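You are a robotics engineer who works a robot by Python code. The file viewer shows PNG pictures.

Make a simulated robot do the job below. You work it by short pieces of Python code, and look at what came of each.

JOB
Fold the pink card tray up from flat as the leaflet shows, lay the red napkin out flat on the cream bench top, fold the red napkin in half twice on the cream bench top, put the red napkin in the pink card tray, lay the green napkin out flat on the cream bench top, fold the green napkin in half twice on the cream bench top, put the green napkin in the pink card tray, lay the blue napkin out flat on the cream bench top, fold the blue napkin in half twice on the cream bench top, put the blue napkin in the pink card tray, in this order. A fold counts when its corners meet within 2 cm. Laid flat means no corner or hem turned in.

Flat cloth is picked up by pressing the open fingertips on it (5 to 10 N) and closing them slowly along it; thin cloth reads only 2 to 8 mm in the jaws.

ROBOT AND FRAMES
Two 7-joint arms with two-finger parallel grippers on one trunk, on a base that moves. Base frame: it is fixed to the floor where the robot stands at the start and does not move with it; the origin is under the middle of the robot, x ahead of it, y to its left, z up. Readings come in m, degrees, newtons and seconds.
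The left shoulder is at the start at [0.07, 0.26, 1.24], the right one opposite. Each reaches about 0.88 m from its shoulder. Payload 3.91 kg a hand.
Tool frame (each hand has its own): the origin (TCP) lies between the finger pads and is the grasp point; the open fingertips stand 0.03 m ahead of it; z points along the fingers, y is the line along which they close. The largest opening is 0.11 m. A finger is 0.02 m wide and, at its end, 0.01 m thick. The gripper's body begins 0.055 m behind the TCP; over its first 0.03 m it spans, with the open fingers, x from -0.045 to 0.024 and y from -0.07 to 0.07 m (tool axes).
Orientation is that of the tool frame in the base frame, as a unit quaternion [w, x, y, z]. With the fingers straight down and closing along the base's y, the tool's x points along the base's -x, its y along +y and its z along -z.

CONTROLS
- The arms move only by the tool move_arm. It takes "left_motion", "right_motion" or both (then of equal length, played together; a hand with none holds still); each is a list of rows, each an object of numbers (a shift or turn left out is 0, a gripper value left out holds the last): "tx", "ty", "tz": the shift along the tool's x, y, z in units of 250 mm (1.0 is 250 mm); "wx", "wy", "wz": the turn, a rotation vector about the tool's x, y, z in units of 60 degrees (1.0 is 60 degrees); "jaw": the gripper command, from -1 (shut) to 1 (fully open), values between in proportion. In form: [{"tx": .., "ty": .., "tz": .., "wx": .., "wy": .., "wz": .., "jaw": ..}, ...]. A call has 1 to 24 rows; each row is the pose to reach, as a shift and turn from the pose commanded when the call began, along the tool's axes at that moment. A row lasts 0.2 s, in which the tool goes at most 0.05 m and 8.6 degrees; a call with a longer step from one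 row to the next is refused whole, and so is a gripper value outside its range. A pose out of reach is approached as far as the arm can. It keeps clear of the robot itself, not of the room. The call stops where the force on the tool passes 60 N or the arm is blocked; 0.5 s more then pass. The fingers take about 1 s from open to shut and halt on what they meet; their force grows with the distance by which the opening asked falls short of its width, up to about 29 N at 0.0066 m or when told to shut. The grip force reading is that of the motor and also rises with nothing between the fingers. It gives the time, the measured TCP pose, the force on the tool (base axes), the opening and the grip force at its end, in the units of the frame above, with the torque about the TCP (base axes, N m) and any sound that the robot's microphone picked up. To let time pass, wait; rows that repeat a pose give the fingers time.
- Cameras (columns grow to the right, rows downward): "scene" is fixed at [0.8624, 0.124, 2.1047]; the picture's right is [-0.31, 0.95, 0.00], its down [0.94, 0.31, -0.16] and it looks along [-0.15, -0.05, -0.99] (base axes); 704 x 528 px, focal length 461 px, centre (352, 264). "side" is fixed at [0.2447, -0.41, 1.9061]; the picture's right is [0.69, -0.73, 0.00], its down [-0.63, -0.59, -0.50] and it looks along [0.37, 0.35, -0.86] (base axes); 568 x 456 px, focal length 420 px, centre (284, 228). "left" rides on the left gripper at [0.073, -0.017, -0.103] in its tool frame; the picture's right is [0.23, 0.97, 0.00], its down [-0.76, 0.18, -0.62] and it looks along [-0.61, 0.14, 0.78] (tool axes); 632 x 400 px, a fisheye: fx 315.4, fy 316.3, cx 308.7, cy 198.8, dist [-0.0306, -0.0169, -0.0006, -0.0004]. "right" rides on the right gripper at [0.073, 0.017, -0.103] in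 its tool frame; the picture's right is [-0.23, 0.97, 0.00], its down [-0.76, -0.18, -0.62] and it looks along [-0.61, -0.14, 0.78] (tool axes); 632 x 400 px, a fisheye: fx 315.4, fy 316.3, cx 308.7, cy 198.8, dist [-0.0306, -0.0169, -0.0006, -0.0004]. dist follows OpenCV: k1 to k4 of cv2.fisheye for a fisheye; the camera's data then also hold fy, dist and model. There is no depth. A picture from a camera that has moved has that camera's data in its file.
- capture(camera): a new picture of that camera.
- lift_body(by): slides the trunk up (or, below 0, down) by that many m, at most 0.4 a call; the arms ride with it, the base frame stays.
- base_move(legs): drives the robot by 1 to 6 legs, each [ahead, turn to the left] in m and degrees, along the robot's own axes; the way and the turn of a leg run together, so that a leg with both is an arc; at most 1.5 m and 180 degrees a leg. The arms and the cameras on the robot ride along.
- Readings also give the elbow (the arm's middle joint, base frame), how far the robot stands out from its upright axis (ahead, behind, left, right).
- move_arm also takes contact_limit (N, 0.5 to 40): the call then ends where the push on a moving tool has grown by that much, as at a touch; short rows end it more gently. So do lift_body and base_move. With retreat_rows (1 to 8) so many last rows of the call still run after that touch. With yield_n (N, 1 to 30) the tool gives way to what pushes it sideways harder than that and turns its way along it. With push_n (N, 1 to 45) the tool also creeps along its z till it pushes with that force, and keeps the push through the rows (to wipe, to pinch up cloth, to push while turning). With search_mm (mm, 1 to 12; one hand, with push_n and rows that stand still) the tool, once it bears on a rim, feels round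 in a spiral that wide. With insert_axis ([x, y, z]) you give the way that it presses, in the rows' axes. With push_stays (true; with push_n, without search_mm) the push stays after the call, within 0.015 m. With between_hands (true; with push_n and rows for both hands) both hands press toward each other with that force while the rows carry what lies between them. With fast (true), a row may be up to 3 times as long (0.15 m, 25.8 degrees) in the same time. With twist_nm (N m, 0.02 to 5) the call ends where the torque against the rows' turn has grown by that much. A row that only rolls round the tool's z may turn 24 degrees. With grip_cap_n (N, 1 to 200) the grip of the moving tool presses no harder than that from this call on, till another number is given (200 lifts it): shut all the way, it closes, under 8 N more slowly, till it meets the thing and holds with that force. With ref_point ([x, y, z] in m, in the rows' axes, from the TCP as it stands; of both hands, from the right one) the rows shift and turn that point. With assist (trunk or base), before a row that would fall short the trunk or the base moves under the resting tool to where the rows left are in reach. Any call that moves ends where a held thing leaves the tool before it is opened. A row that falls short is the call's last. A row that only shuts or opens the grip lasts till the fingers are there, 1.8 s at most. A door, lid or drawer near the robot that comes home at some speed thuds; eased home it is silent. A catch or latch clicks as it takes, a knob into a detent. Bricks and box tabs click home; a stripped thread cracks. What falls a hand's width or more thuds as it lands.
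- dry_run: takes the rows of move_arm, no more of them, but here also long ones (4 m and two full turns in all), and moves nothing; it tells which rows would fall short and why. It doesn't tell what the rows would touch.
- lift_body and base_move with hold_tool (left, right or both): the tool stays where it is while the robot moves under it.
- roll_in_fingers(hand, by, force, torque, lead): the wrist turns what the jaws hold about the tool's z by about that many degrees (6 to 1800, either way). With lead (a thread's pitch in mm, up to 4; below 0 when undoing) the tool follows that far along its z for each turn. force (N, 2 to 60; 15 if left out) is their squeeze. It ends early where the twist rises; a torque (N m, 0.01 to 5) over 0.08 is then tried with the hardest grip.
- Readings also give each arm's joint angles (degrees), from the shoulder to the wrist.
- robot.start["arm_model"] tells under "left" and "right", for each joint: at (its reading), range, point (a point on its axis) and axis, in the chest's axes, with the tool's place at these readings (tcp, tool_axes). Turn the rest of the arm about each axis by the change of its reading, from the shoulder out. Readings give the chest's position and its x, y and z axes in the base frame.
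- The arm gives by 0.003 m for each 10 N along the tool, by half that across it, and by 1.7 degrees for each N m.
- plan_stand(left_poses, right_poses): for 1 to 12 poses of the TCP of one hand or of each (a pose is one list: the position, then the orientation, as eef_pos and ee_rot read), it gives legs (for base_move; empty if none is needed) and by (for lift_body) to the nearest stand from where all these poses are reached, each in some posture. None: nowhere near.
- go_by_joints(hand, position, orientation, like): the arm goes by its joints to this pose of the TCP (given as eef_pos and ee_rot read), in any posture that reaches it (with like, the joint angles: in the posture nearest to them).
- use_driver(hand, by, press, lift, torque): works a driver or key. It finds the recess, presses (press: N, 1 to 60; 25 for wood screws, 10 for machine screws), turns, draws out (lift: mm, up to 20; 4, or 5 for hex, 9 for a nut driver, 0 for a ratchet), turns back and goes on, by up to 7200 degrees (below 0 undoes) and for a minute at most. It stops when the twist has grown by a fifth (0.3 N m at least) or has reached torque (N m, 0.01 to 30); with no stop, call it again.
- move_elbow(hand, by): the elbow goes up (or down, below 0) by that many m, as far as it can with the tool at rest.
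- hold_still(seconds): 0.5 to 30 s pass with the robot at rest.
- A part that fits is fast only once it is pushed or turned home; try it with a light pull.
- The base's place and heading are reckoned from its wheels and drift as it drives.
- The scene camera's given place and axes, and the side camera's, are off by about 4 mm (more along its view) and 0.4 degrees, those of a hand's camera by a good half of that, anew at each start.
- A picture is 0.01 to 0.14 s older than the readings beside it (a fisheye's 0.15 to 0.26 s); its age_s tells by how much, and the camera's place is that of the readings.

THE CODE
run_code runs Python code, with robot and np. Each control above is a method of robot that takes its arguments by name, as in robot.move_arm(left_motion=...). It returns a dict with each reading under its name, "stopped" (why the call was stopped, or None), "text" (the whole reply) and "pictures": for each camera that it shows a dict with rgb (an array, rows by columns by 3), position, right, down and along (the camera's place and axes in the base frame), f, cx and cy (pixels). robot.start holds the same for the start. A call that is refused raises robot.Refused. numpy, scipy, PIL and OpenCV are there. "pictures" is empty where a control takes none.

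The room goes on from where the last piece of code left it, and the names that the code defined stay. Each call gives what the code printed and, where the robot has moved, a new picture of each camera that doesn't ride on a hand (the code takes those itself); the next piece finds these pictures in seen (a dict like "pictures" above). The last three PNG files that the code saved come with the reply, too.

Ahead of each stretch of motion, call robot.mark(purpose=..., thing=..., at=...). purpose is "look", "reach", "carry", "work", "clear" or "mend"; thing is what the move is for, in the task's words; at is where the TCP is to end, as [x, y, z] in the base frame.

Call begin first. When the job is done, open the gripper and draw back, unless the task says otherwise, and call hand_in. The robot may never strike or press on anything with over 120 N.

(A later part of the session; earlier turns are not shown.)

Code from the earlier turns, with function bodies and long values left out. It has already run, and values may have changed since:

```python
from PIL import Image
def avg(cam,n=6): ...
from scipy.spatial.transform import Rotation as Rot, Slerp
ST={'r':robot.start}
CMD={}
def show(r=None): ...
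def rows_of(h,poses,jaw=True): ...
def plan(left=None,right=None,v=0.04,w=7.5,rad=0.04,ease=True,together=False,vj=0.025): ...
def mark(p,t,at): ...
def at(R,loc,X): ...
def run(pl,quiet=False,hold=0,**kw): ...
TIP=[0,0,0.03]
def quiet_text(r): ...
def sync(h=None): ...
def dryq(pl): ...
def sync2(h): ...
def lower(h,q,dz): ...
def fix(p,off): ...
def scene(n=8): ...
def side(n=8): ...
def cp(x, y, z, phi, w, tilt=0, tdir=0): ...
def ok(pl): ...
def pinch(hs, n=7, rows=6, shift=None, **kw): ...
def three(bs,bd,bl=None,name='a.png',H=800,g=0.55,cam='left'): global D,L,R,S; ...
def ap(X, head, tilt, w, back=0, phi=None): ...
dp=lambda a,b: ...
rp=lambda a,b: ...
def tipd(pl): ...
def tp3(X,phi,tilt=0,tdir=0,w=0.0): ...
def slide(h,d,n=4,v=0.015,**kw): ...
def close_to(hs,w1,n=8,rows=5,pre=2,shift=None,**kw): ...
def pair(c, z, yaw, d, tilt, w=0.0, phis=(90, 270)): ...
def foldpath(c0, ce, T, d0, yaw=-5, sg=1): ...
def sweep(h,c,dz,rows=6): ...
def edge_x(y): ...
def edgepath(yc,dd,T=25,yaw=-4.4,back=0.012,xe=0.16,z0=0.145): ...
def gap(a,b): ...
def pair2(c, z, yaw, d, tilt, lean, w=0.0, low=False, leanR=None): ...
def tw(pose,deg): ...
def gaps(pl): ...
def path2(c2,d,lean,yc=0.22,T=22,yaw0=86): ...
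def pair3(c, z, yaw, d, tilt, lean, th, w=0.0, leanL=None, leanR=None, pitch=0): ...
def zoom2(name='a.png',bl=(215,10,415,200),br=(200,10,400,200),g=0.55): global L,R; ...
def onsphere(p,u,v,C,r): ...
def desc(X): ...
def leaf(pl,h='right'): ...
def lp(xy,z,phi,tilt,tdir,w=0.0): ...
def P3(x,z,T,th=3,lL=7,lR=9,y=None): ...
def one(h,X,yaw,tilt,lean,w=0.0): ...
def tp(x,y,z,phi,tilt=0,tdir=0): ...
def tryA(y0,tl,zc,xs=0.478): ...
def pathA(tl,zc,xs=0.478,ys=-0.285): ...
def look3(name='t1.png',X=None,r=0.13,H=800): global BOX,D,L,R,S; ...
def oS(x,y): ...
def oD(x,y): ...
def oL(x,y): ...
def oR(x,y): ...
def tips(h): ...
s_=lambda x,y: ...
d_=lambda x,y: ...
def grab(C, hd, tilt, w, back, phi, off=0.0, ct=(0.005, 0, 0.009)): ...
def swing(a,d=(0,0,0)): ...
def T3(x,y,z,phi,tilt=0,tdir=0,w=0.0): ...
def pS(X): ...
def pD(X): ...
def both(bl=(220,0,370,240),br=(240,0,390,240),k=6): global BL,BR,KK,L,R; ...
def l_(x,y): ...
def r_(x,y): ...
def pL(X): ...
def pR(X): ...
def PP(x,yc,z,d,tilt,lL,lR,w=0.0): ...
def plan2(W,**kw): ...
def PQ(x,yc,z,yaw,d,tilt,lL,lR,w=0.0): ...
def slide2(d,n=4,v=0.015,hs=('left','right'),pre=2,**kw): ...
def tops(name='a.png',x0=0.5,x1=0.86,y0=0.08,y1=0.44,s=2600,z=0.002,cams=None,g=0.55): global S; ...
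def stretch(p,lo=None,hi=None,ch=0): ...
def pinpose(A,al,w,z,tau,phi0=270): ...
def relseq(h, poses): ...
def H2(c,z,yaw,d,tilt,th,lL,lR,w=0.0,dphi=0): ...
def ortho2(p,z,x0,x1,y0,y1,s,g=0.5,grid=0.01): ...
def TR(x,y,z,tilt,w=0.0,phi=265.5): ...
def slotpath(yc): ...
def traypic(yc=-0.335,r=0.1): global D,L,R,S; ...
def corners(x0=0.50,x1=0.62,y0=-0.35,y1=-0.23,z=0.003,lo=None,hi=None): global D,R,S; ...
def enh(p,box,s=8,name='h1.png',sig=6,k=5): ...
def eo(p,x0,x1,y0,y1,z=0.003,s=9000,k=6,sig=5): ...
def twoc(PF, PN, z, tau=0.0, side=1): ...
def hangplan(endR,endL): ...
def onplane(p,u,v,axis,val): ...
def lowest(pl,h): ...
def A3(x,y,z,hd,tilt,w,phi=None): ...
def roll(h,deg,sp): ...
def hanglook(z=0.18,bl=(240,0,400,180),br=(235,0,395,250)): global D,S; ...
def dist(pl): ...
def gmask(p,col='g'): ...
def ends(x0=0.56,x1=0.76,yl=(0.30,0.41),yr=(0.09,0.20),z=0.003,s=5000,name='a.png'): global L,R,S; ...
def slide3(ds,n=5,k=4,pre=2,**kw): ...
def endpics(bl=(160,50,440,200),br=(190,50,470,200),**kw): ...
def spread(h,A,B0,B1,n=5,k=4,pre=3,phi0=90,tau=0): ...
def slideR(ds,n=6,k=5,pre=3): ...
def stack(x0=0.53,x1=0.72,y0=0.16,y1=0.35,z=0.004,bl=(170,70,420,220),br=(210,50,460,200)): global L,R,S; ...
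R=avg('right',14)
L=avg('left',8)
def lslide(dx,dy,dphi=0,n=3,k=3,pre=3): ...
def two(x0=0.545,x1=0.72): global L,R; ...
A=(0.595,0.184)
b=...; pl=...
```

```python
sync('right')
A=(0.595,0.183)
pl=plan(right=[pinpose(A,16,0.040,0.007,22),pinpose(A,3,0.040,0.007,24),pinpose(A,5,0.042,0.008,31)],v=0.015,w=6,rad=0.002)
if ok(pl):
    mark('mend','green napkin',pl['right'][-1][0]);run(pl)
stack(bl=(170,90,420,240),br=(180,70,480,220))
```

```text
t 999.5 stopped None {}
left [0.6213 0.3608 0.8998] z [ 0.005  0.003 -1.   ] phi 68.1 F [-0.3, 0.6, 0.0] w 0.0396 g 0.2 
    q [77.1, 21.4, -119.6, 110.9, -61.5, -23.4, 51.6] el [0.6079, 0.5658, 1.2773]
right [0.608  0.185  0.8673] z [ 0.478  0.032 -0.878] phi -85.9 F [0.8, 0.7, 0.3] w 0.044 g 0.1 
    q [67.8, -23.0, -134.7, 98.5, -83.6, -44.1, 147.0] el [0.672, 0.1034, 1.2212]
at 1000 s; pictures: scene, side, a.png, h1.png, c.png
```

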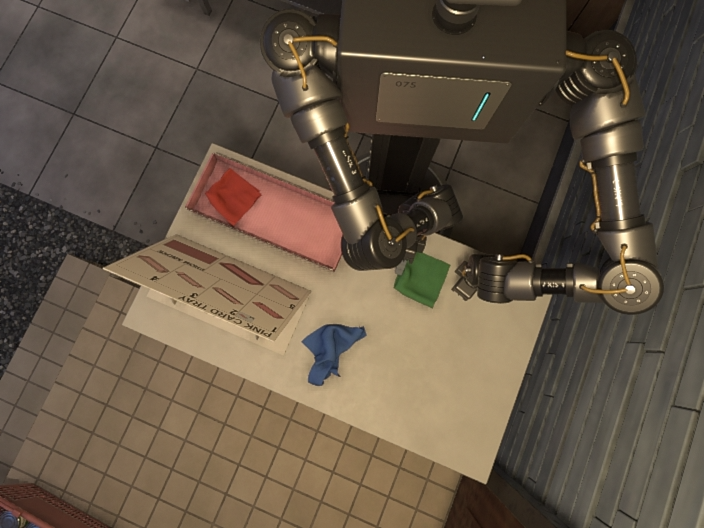

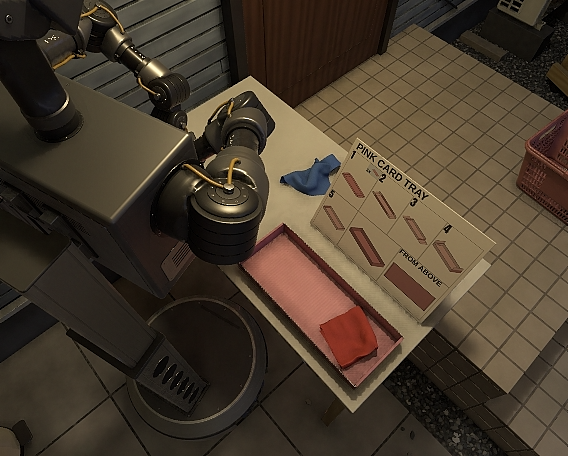

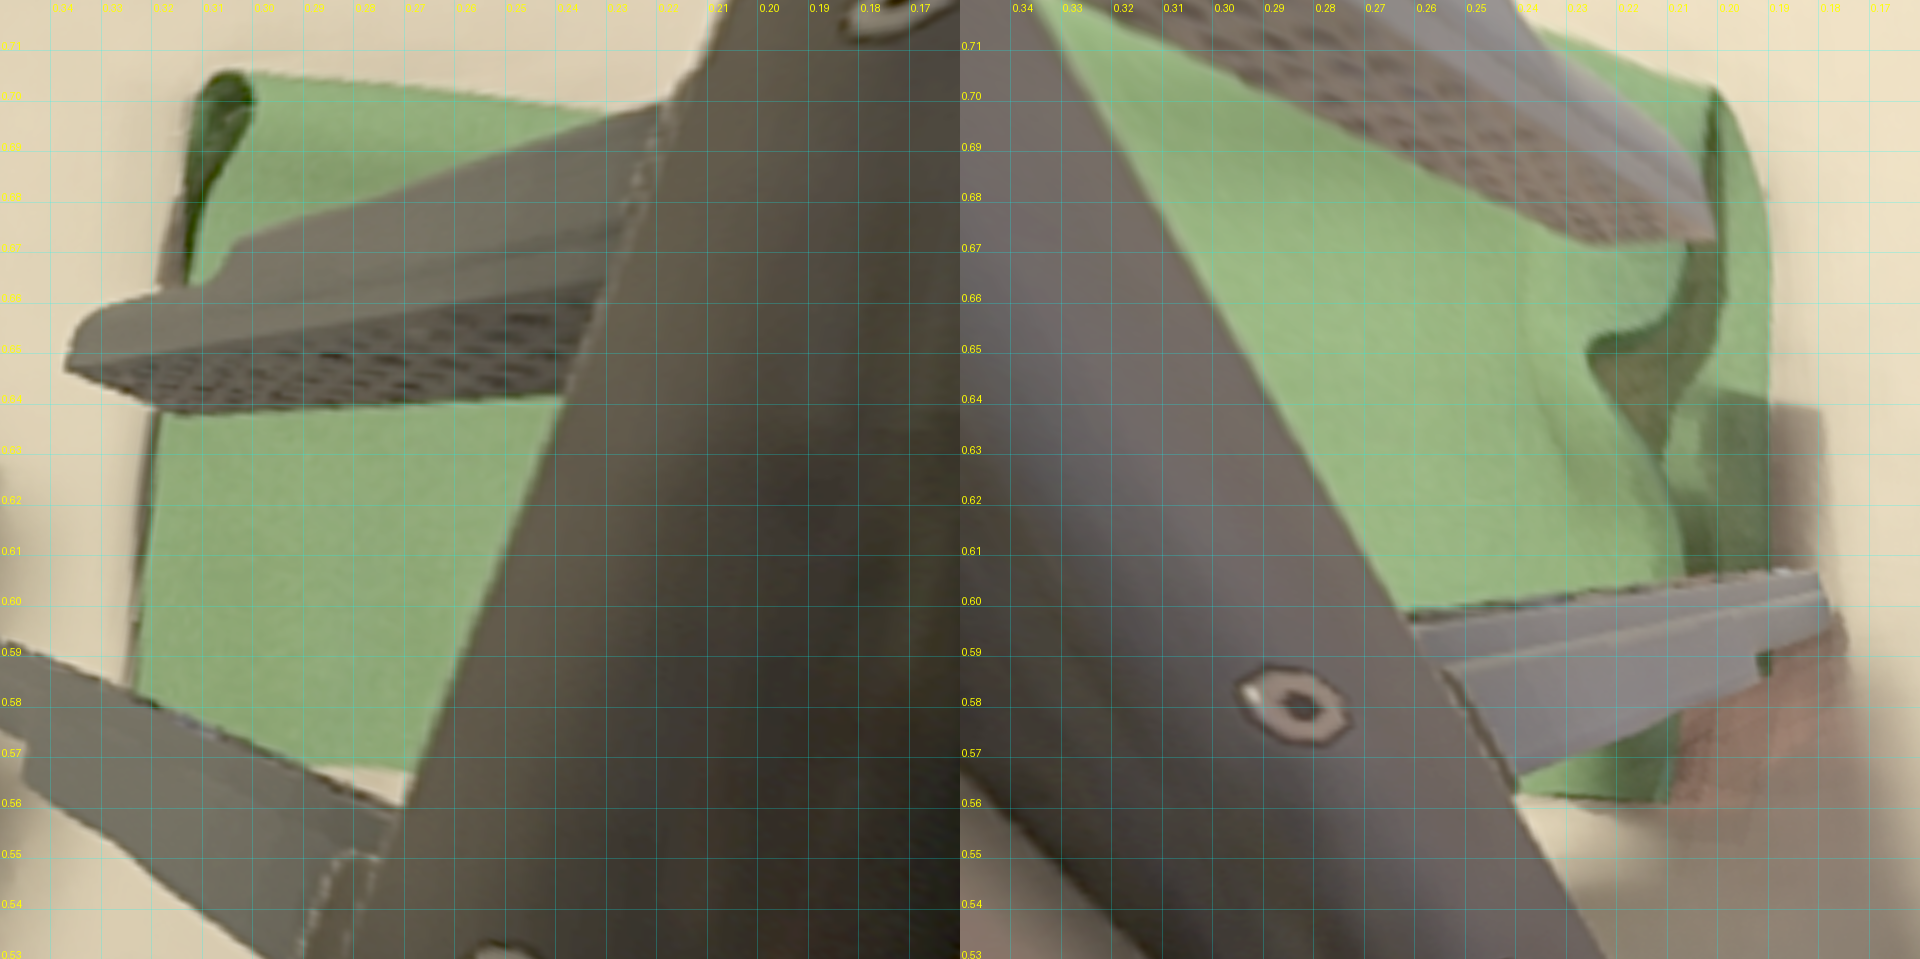

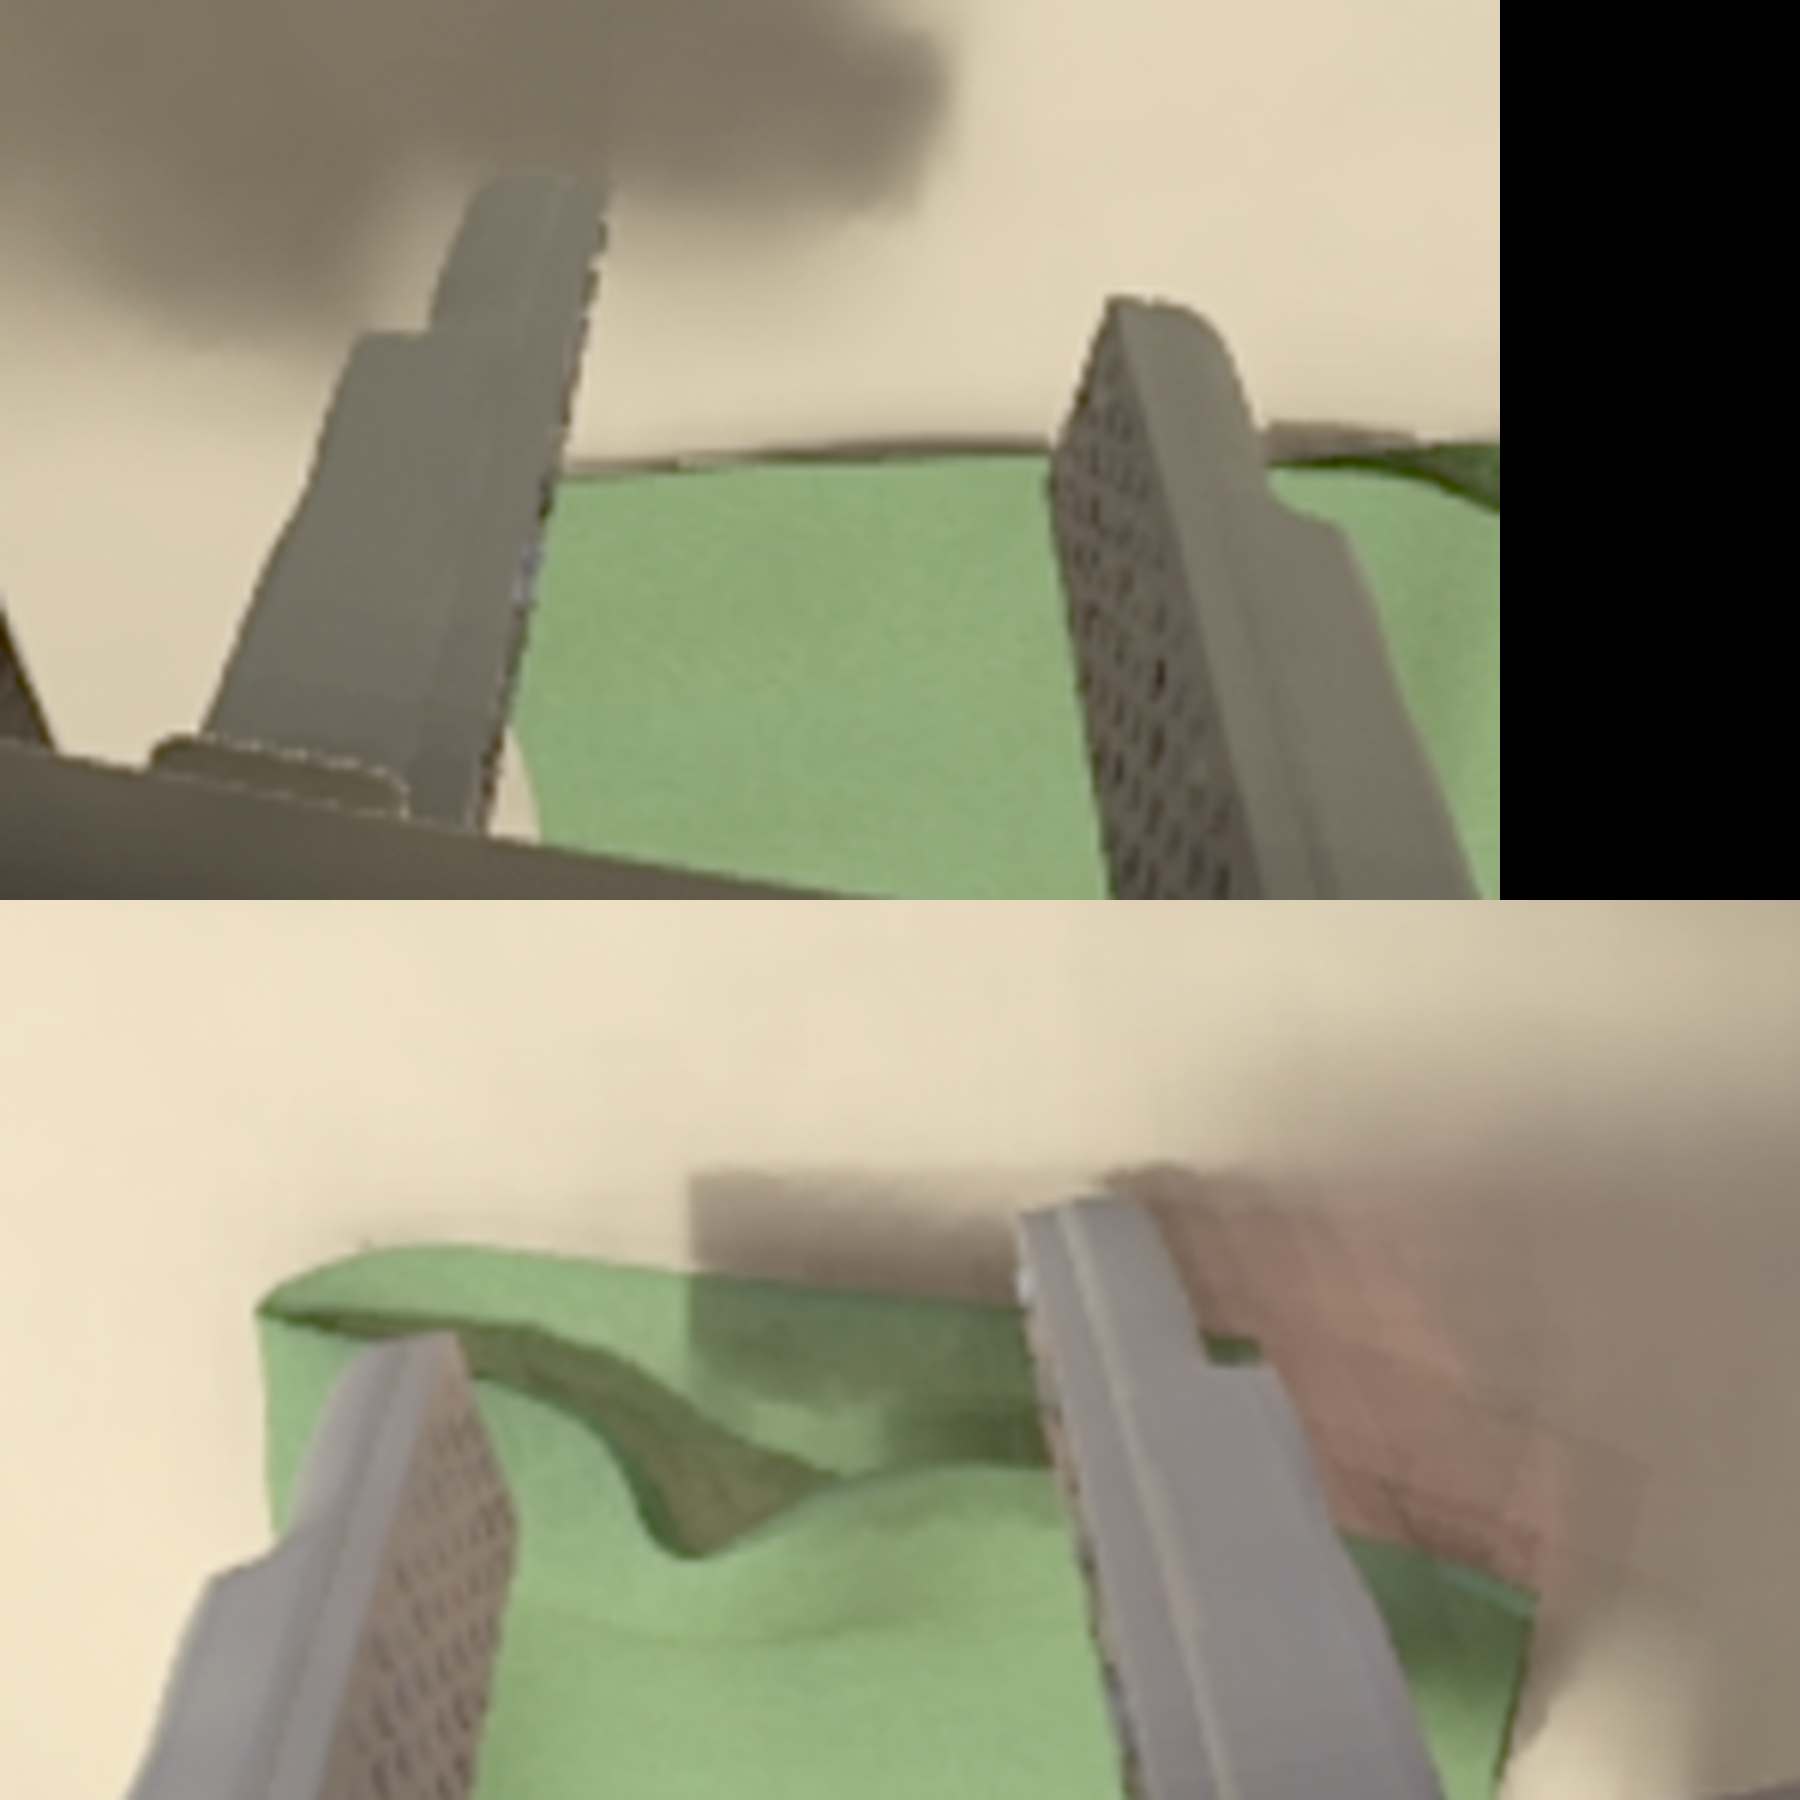

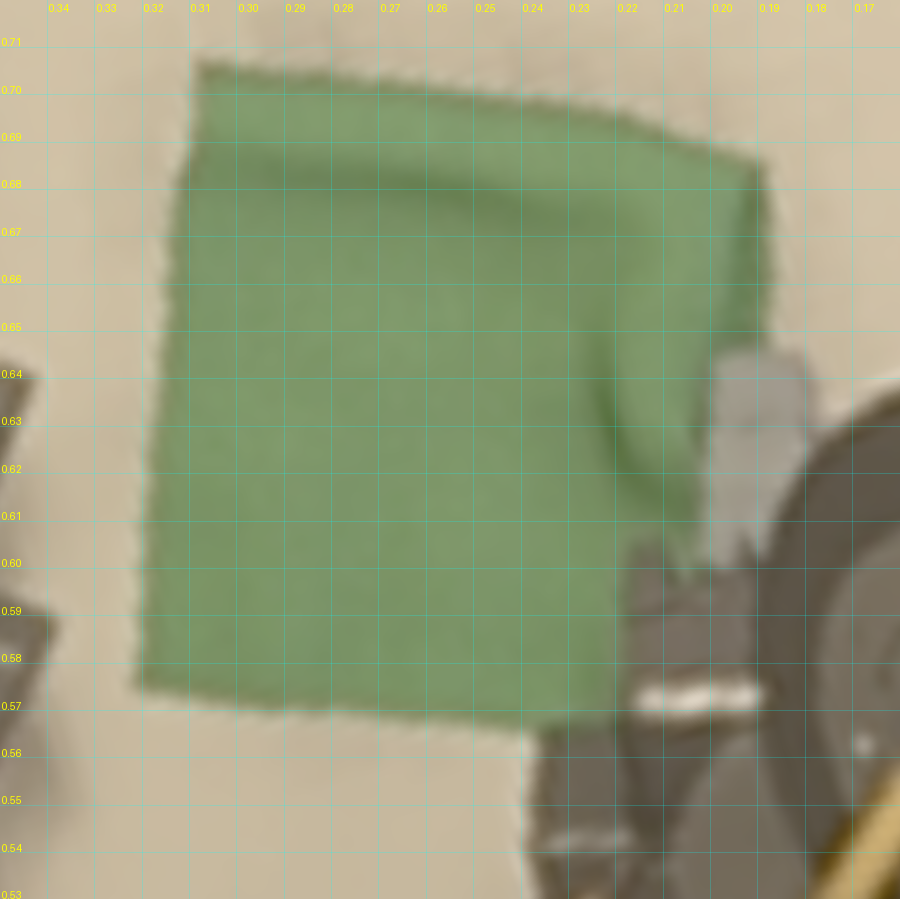

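```python
import inspect
show()
```

```text
t 999.5 stopped None {}
left [0.6213 0.3608 0.8998] z [ 0.005  0.003 -1.   ] phi 68.1 F [-0.3, 0.6, 0.0] w 0.0396 g 0.2 
    q [77.1, 21.4, -119.6, 110.9, -61.5, -23.4, 51.6] el [0.6079, 0.5658, 1.2773]
right [0.608  0.185  0.8673] z [ 0.478  0.032 -0.878] phi -85.9 F [0.8, 0.7, 0.3] w 0.044 g 0.1 
    q [67.8, -23.0, -134.7, 98.5, -83.6, -44.1, 147.0] el [0.672, 0.1034, 1.2212]
at 1000 s; pictures: none, as the robot has not moved
```

```python
stack(0.53,0.73,0.15,0.35)
```

```text
at 1000 s; pictures: a.png, h1.png, c.png
```

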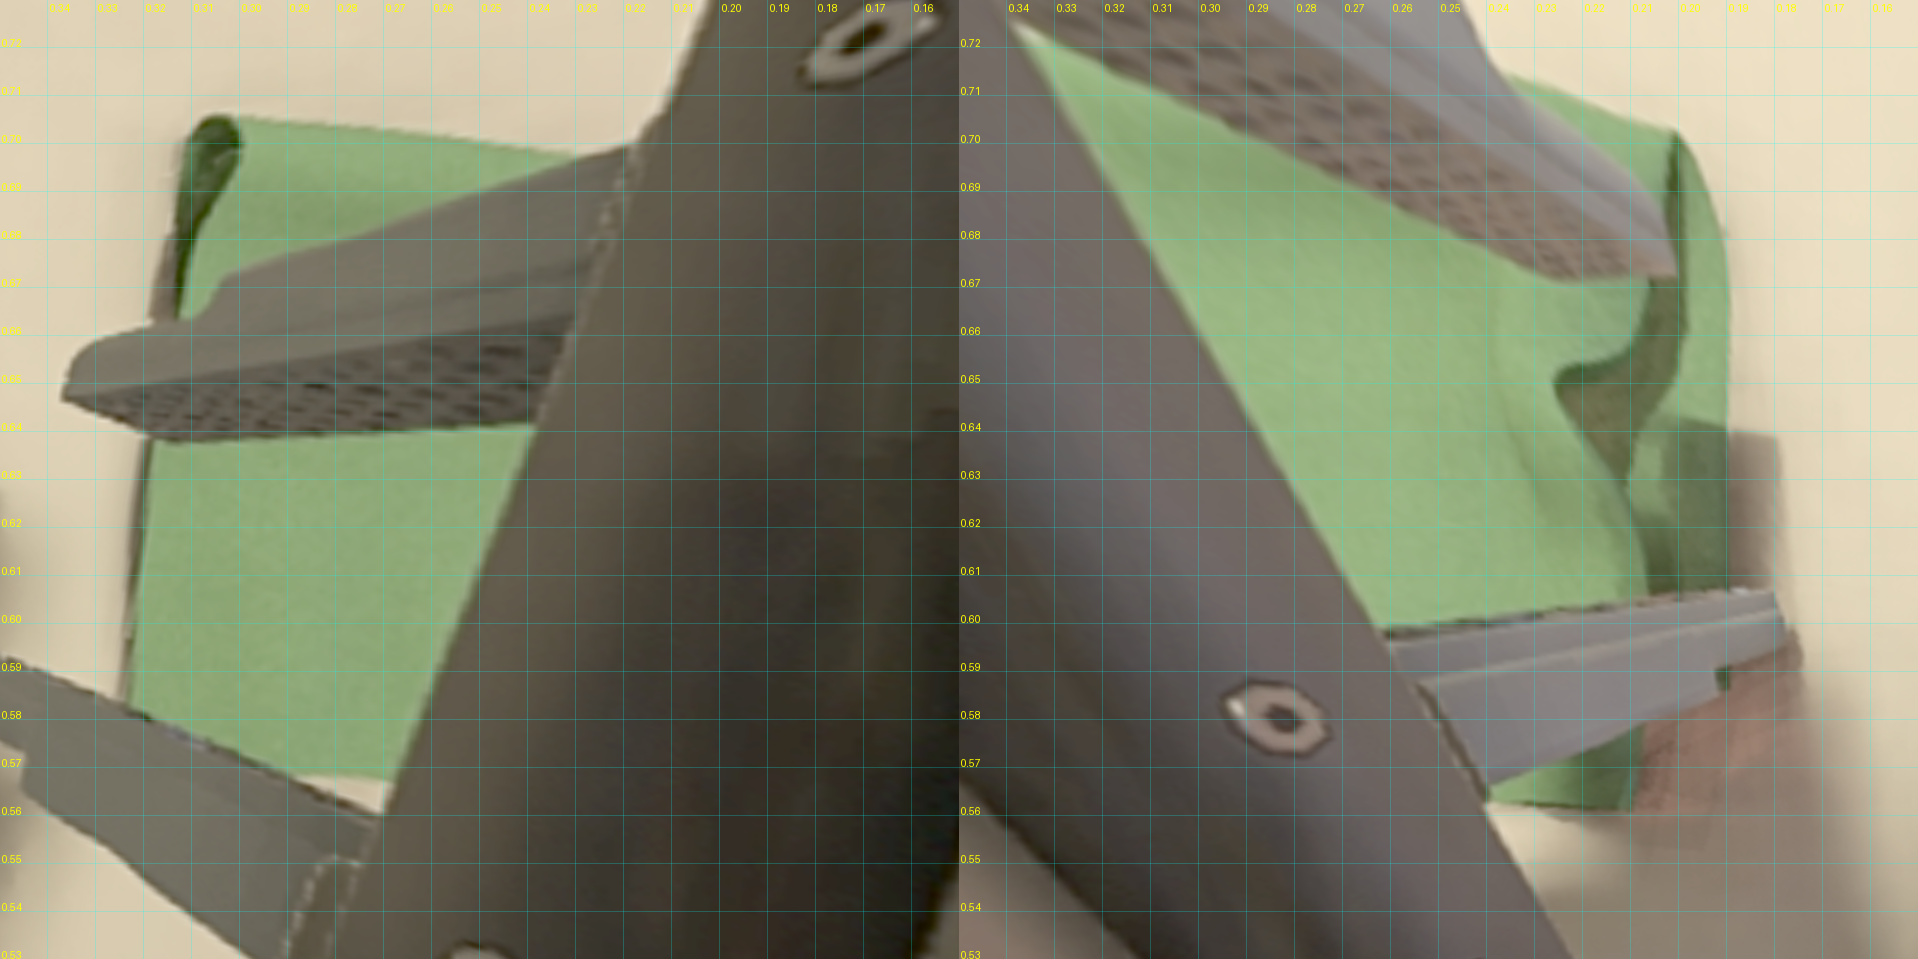

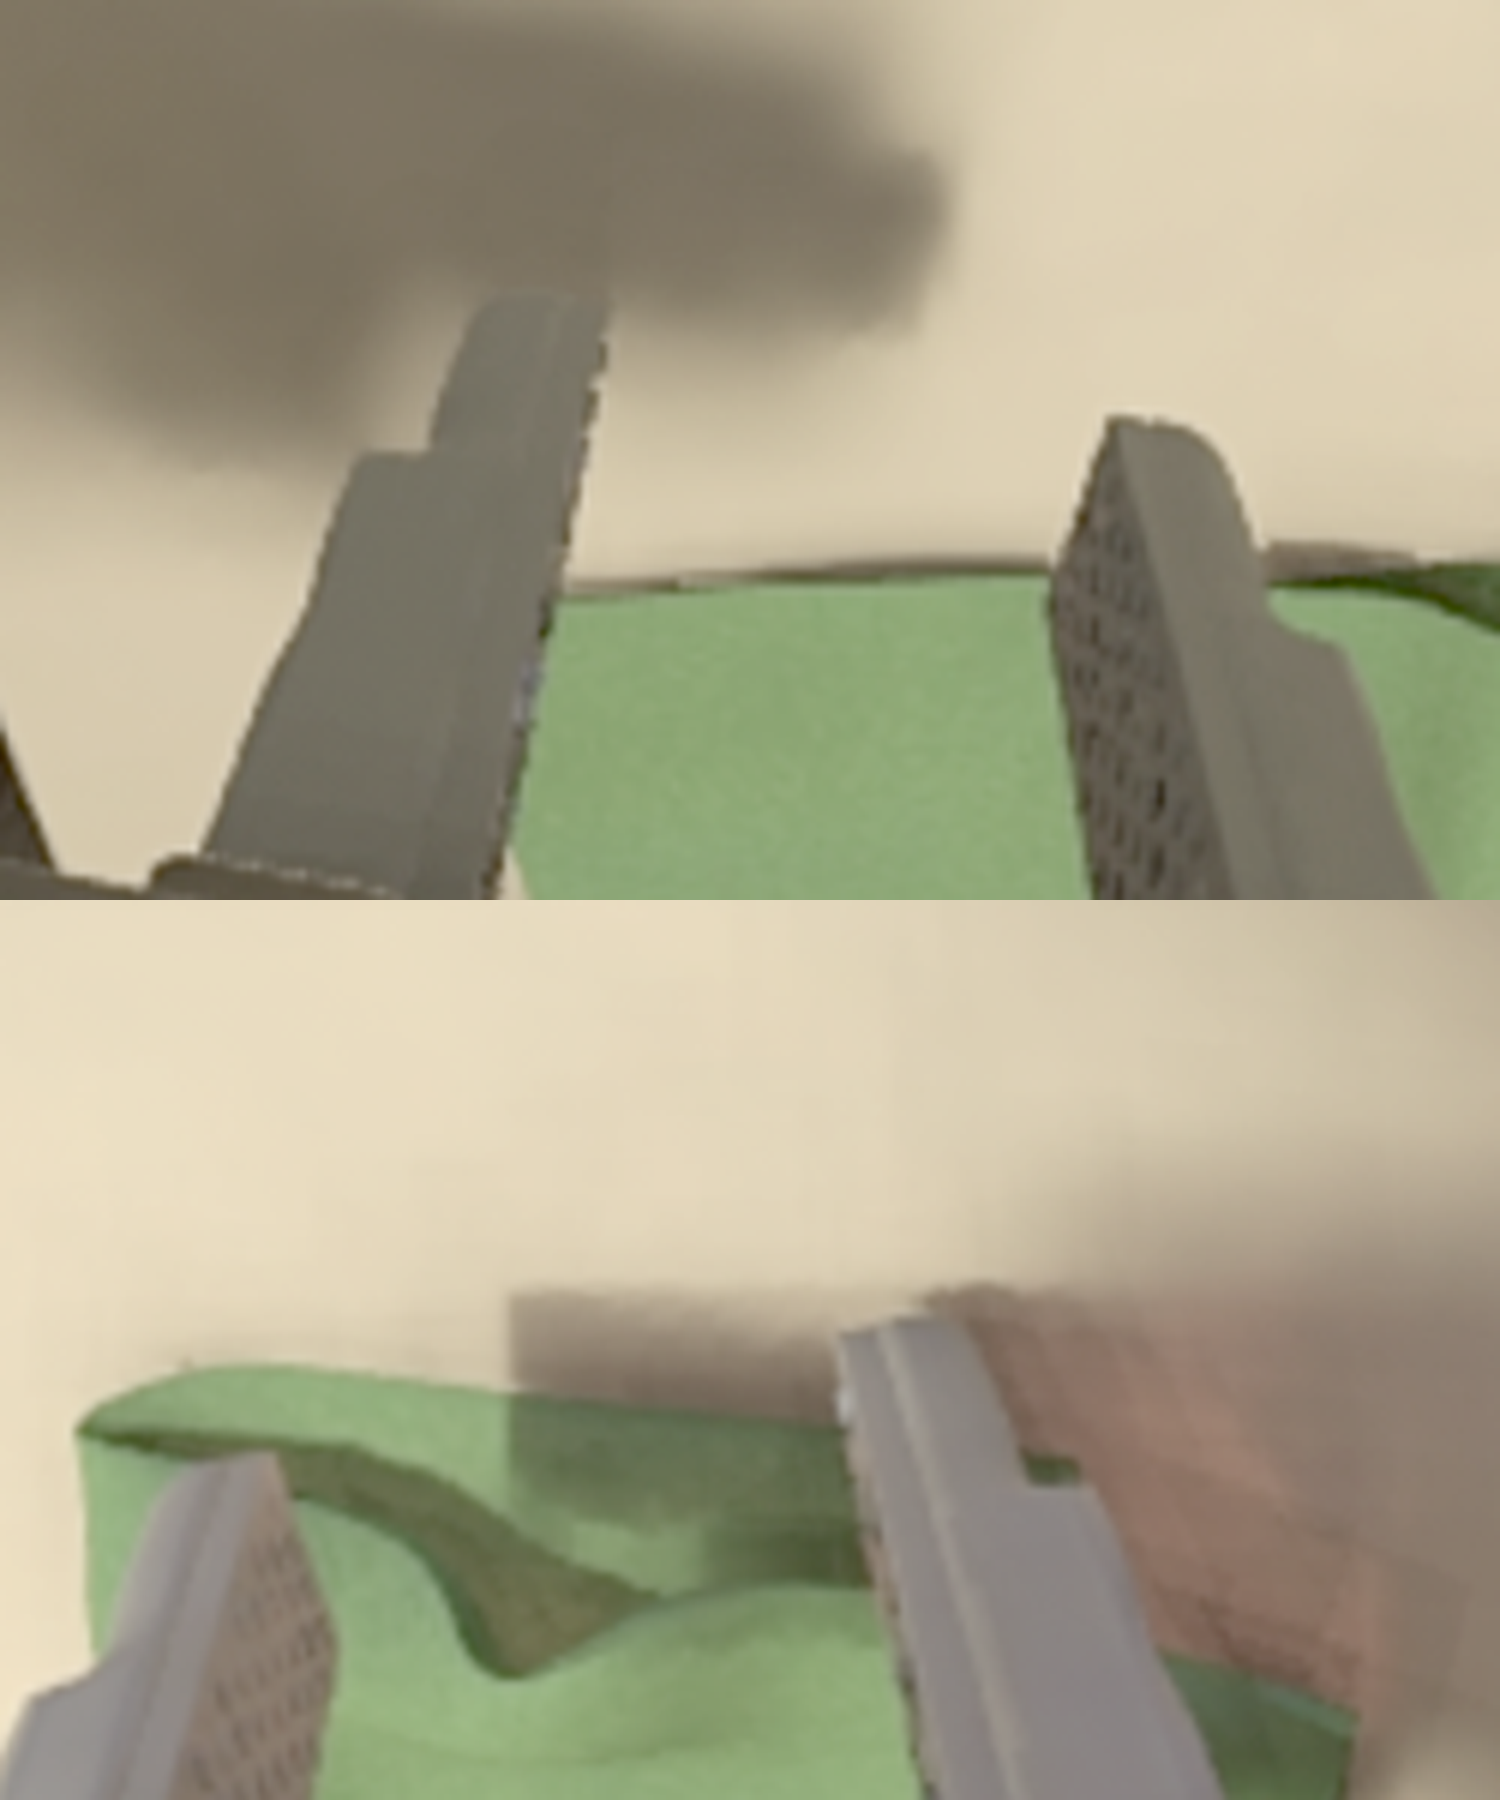

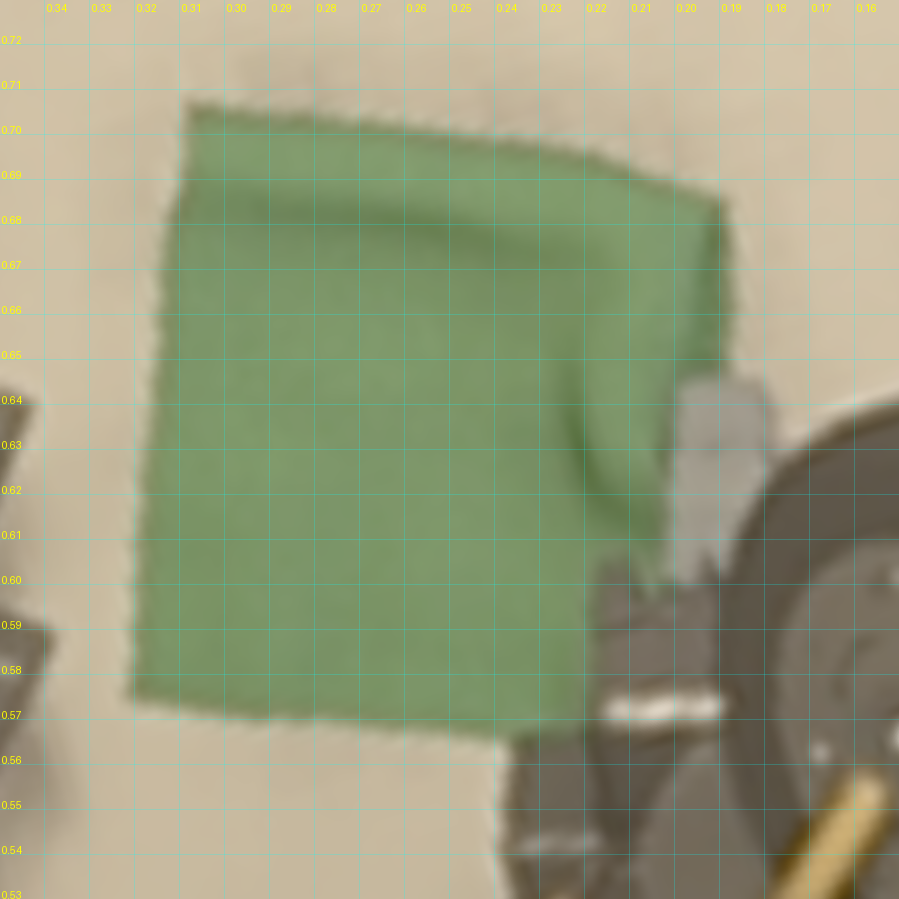

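```python
A=(0.596,0.1865)
W=[pinpose(A,22,0.049,0.006,29),pinpose(A,22,0.049,0.002,16),pinpose(A,22,0.049,0.002,2.5)]
pl=plan(right=W,v=0.02,w=6,rad=0.003)
print(len(pl['right']),dryq(pl),gaps(pl))
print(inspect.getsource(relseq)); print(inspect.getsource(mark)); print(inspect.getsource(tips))
print(tips('right'))
```

```text
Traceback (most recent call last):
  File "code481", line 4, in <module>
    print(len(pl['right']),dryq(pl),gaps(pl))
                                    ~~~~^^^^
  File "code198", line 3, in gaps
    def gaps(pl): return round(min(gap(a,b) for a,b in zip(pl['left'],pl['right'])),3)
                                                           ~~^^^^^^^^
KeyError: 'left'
at 1000 s; pictures: scene, side
```

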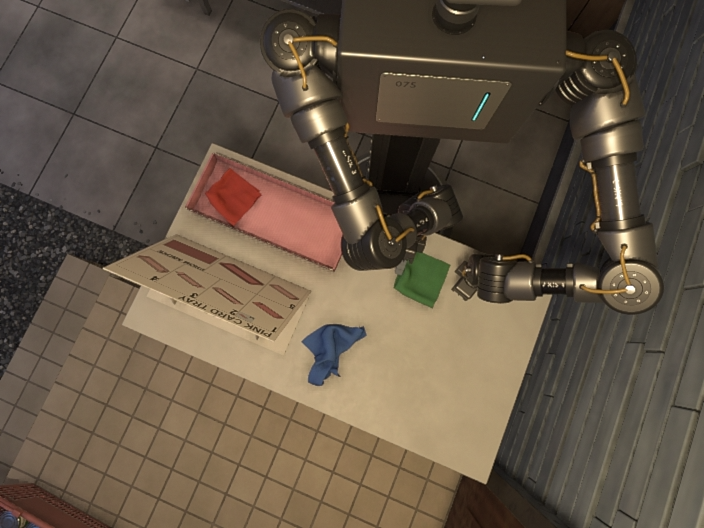

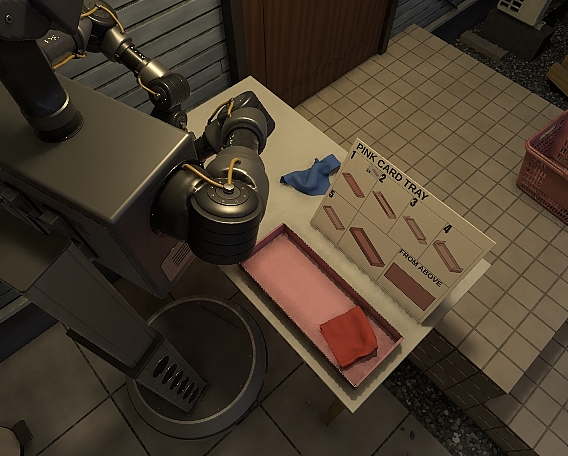

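```python
print(len(pl['right']),dryq(pl),min(gap(tuple(CMD['left']),b) for b in pl['right']))
print(tips('right'))
```

```text
9 every row is in reach 0.030755863059525986
[0.6223 0.186  0.841 ]
at 1000 s; pictures: scene, side
```

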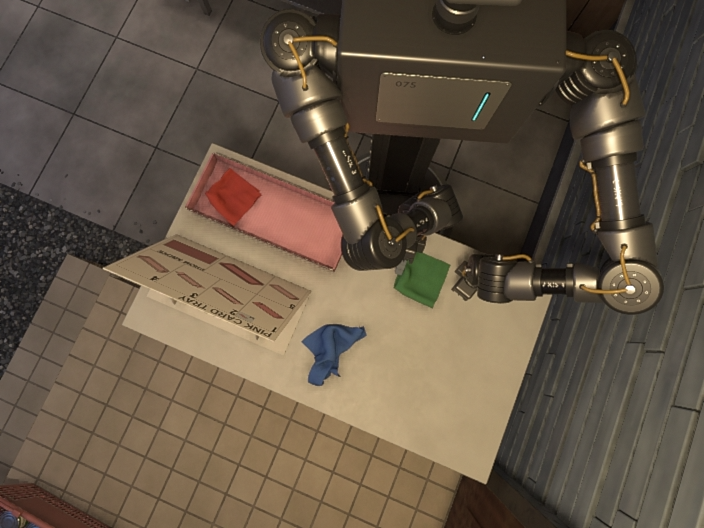

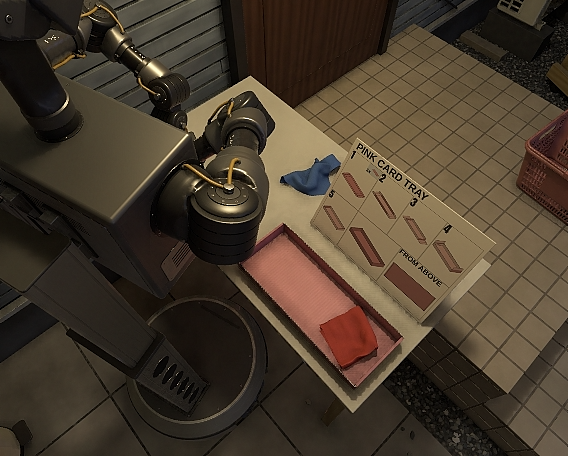

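```python
mark('mend','green napkin',W[-1][0])
run(pl)
stack(0.53,0.73,0.15,0.35,br=(190,50,440,200))
```

```text
t 1001.8 stopped None {}
left [0.6217 0.3603 0.8998] z [ 0.005  0.003 -1.   ] phi 68.1 F [0.4, 0.3, 0.1] w 0.0396 g 0.0 
    q [77.2, 21.5, -119.5, 111.1, -61.7, -23.4, 51.8] el [0.6079, 0.5658, 1.2773]
right [0.6244 0.1978 0.8519] z [-0.001  0.013 -1.   ] phi -69.0 F [-0.5, -0.2, 0.6] w 0.0493 g 0.0 
    q [68.1, -5.1, -117.6, 90.5, -63.8, -22.2, 88.2] el [0.7299, 0.0091, 1.2178]
at 1002 s; pictures: scene, side, a.png, h1.png, c.png
```

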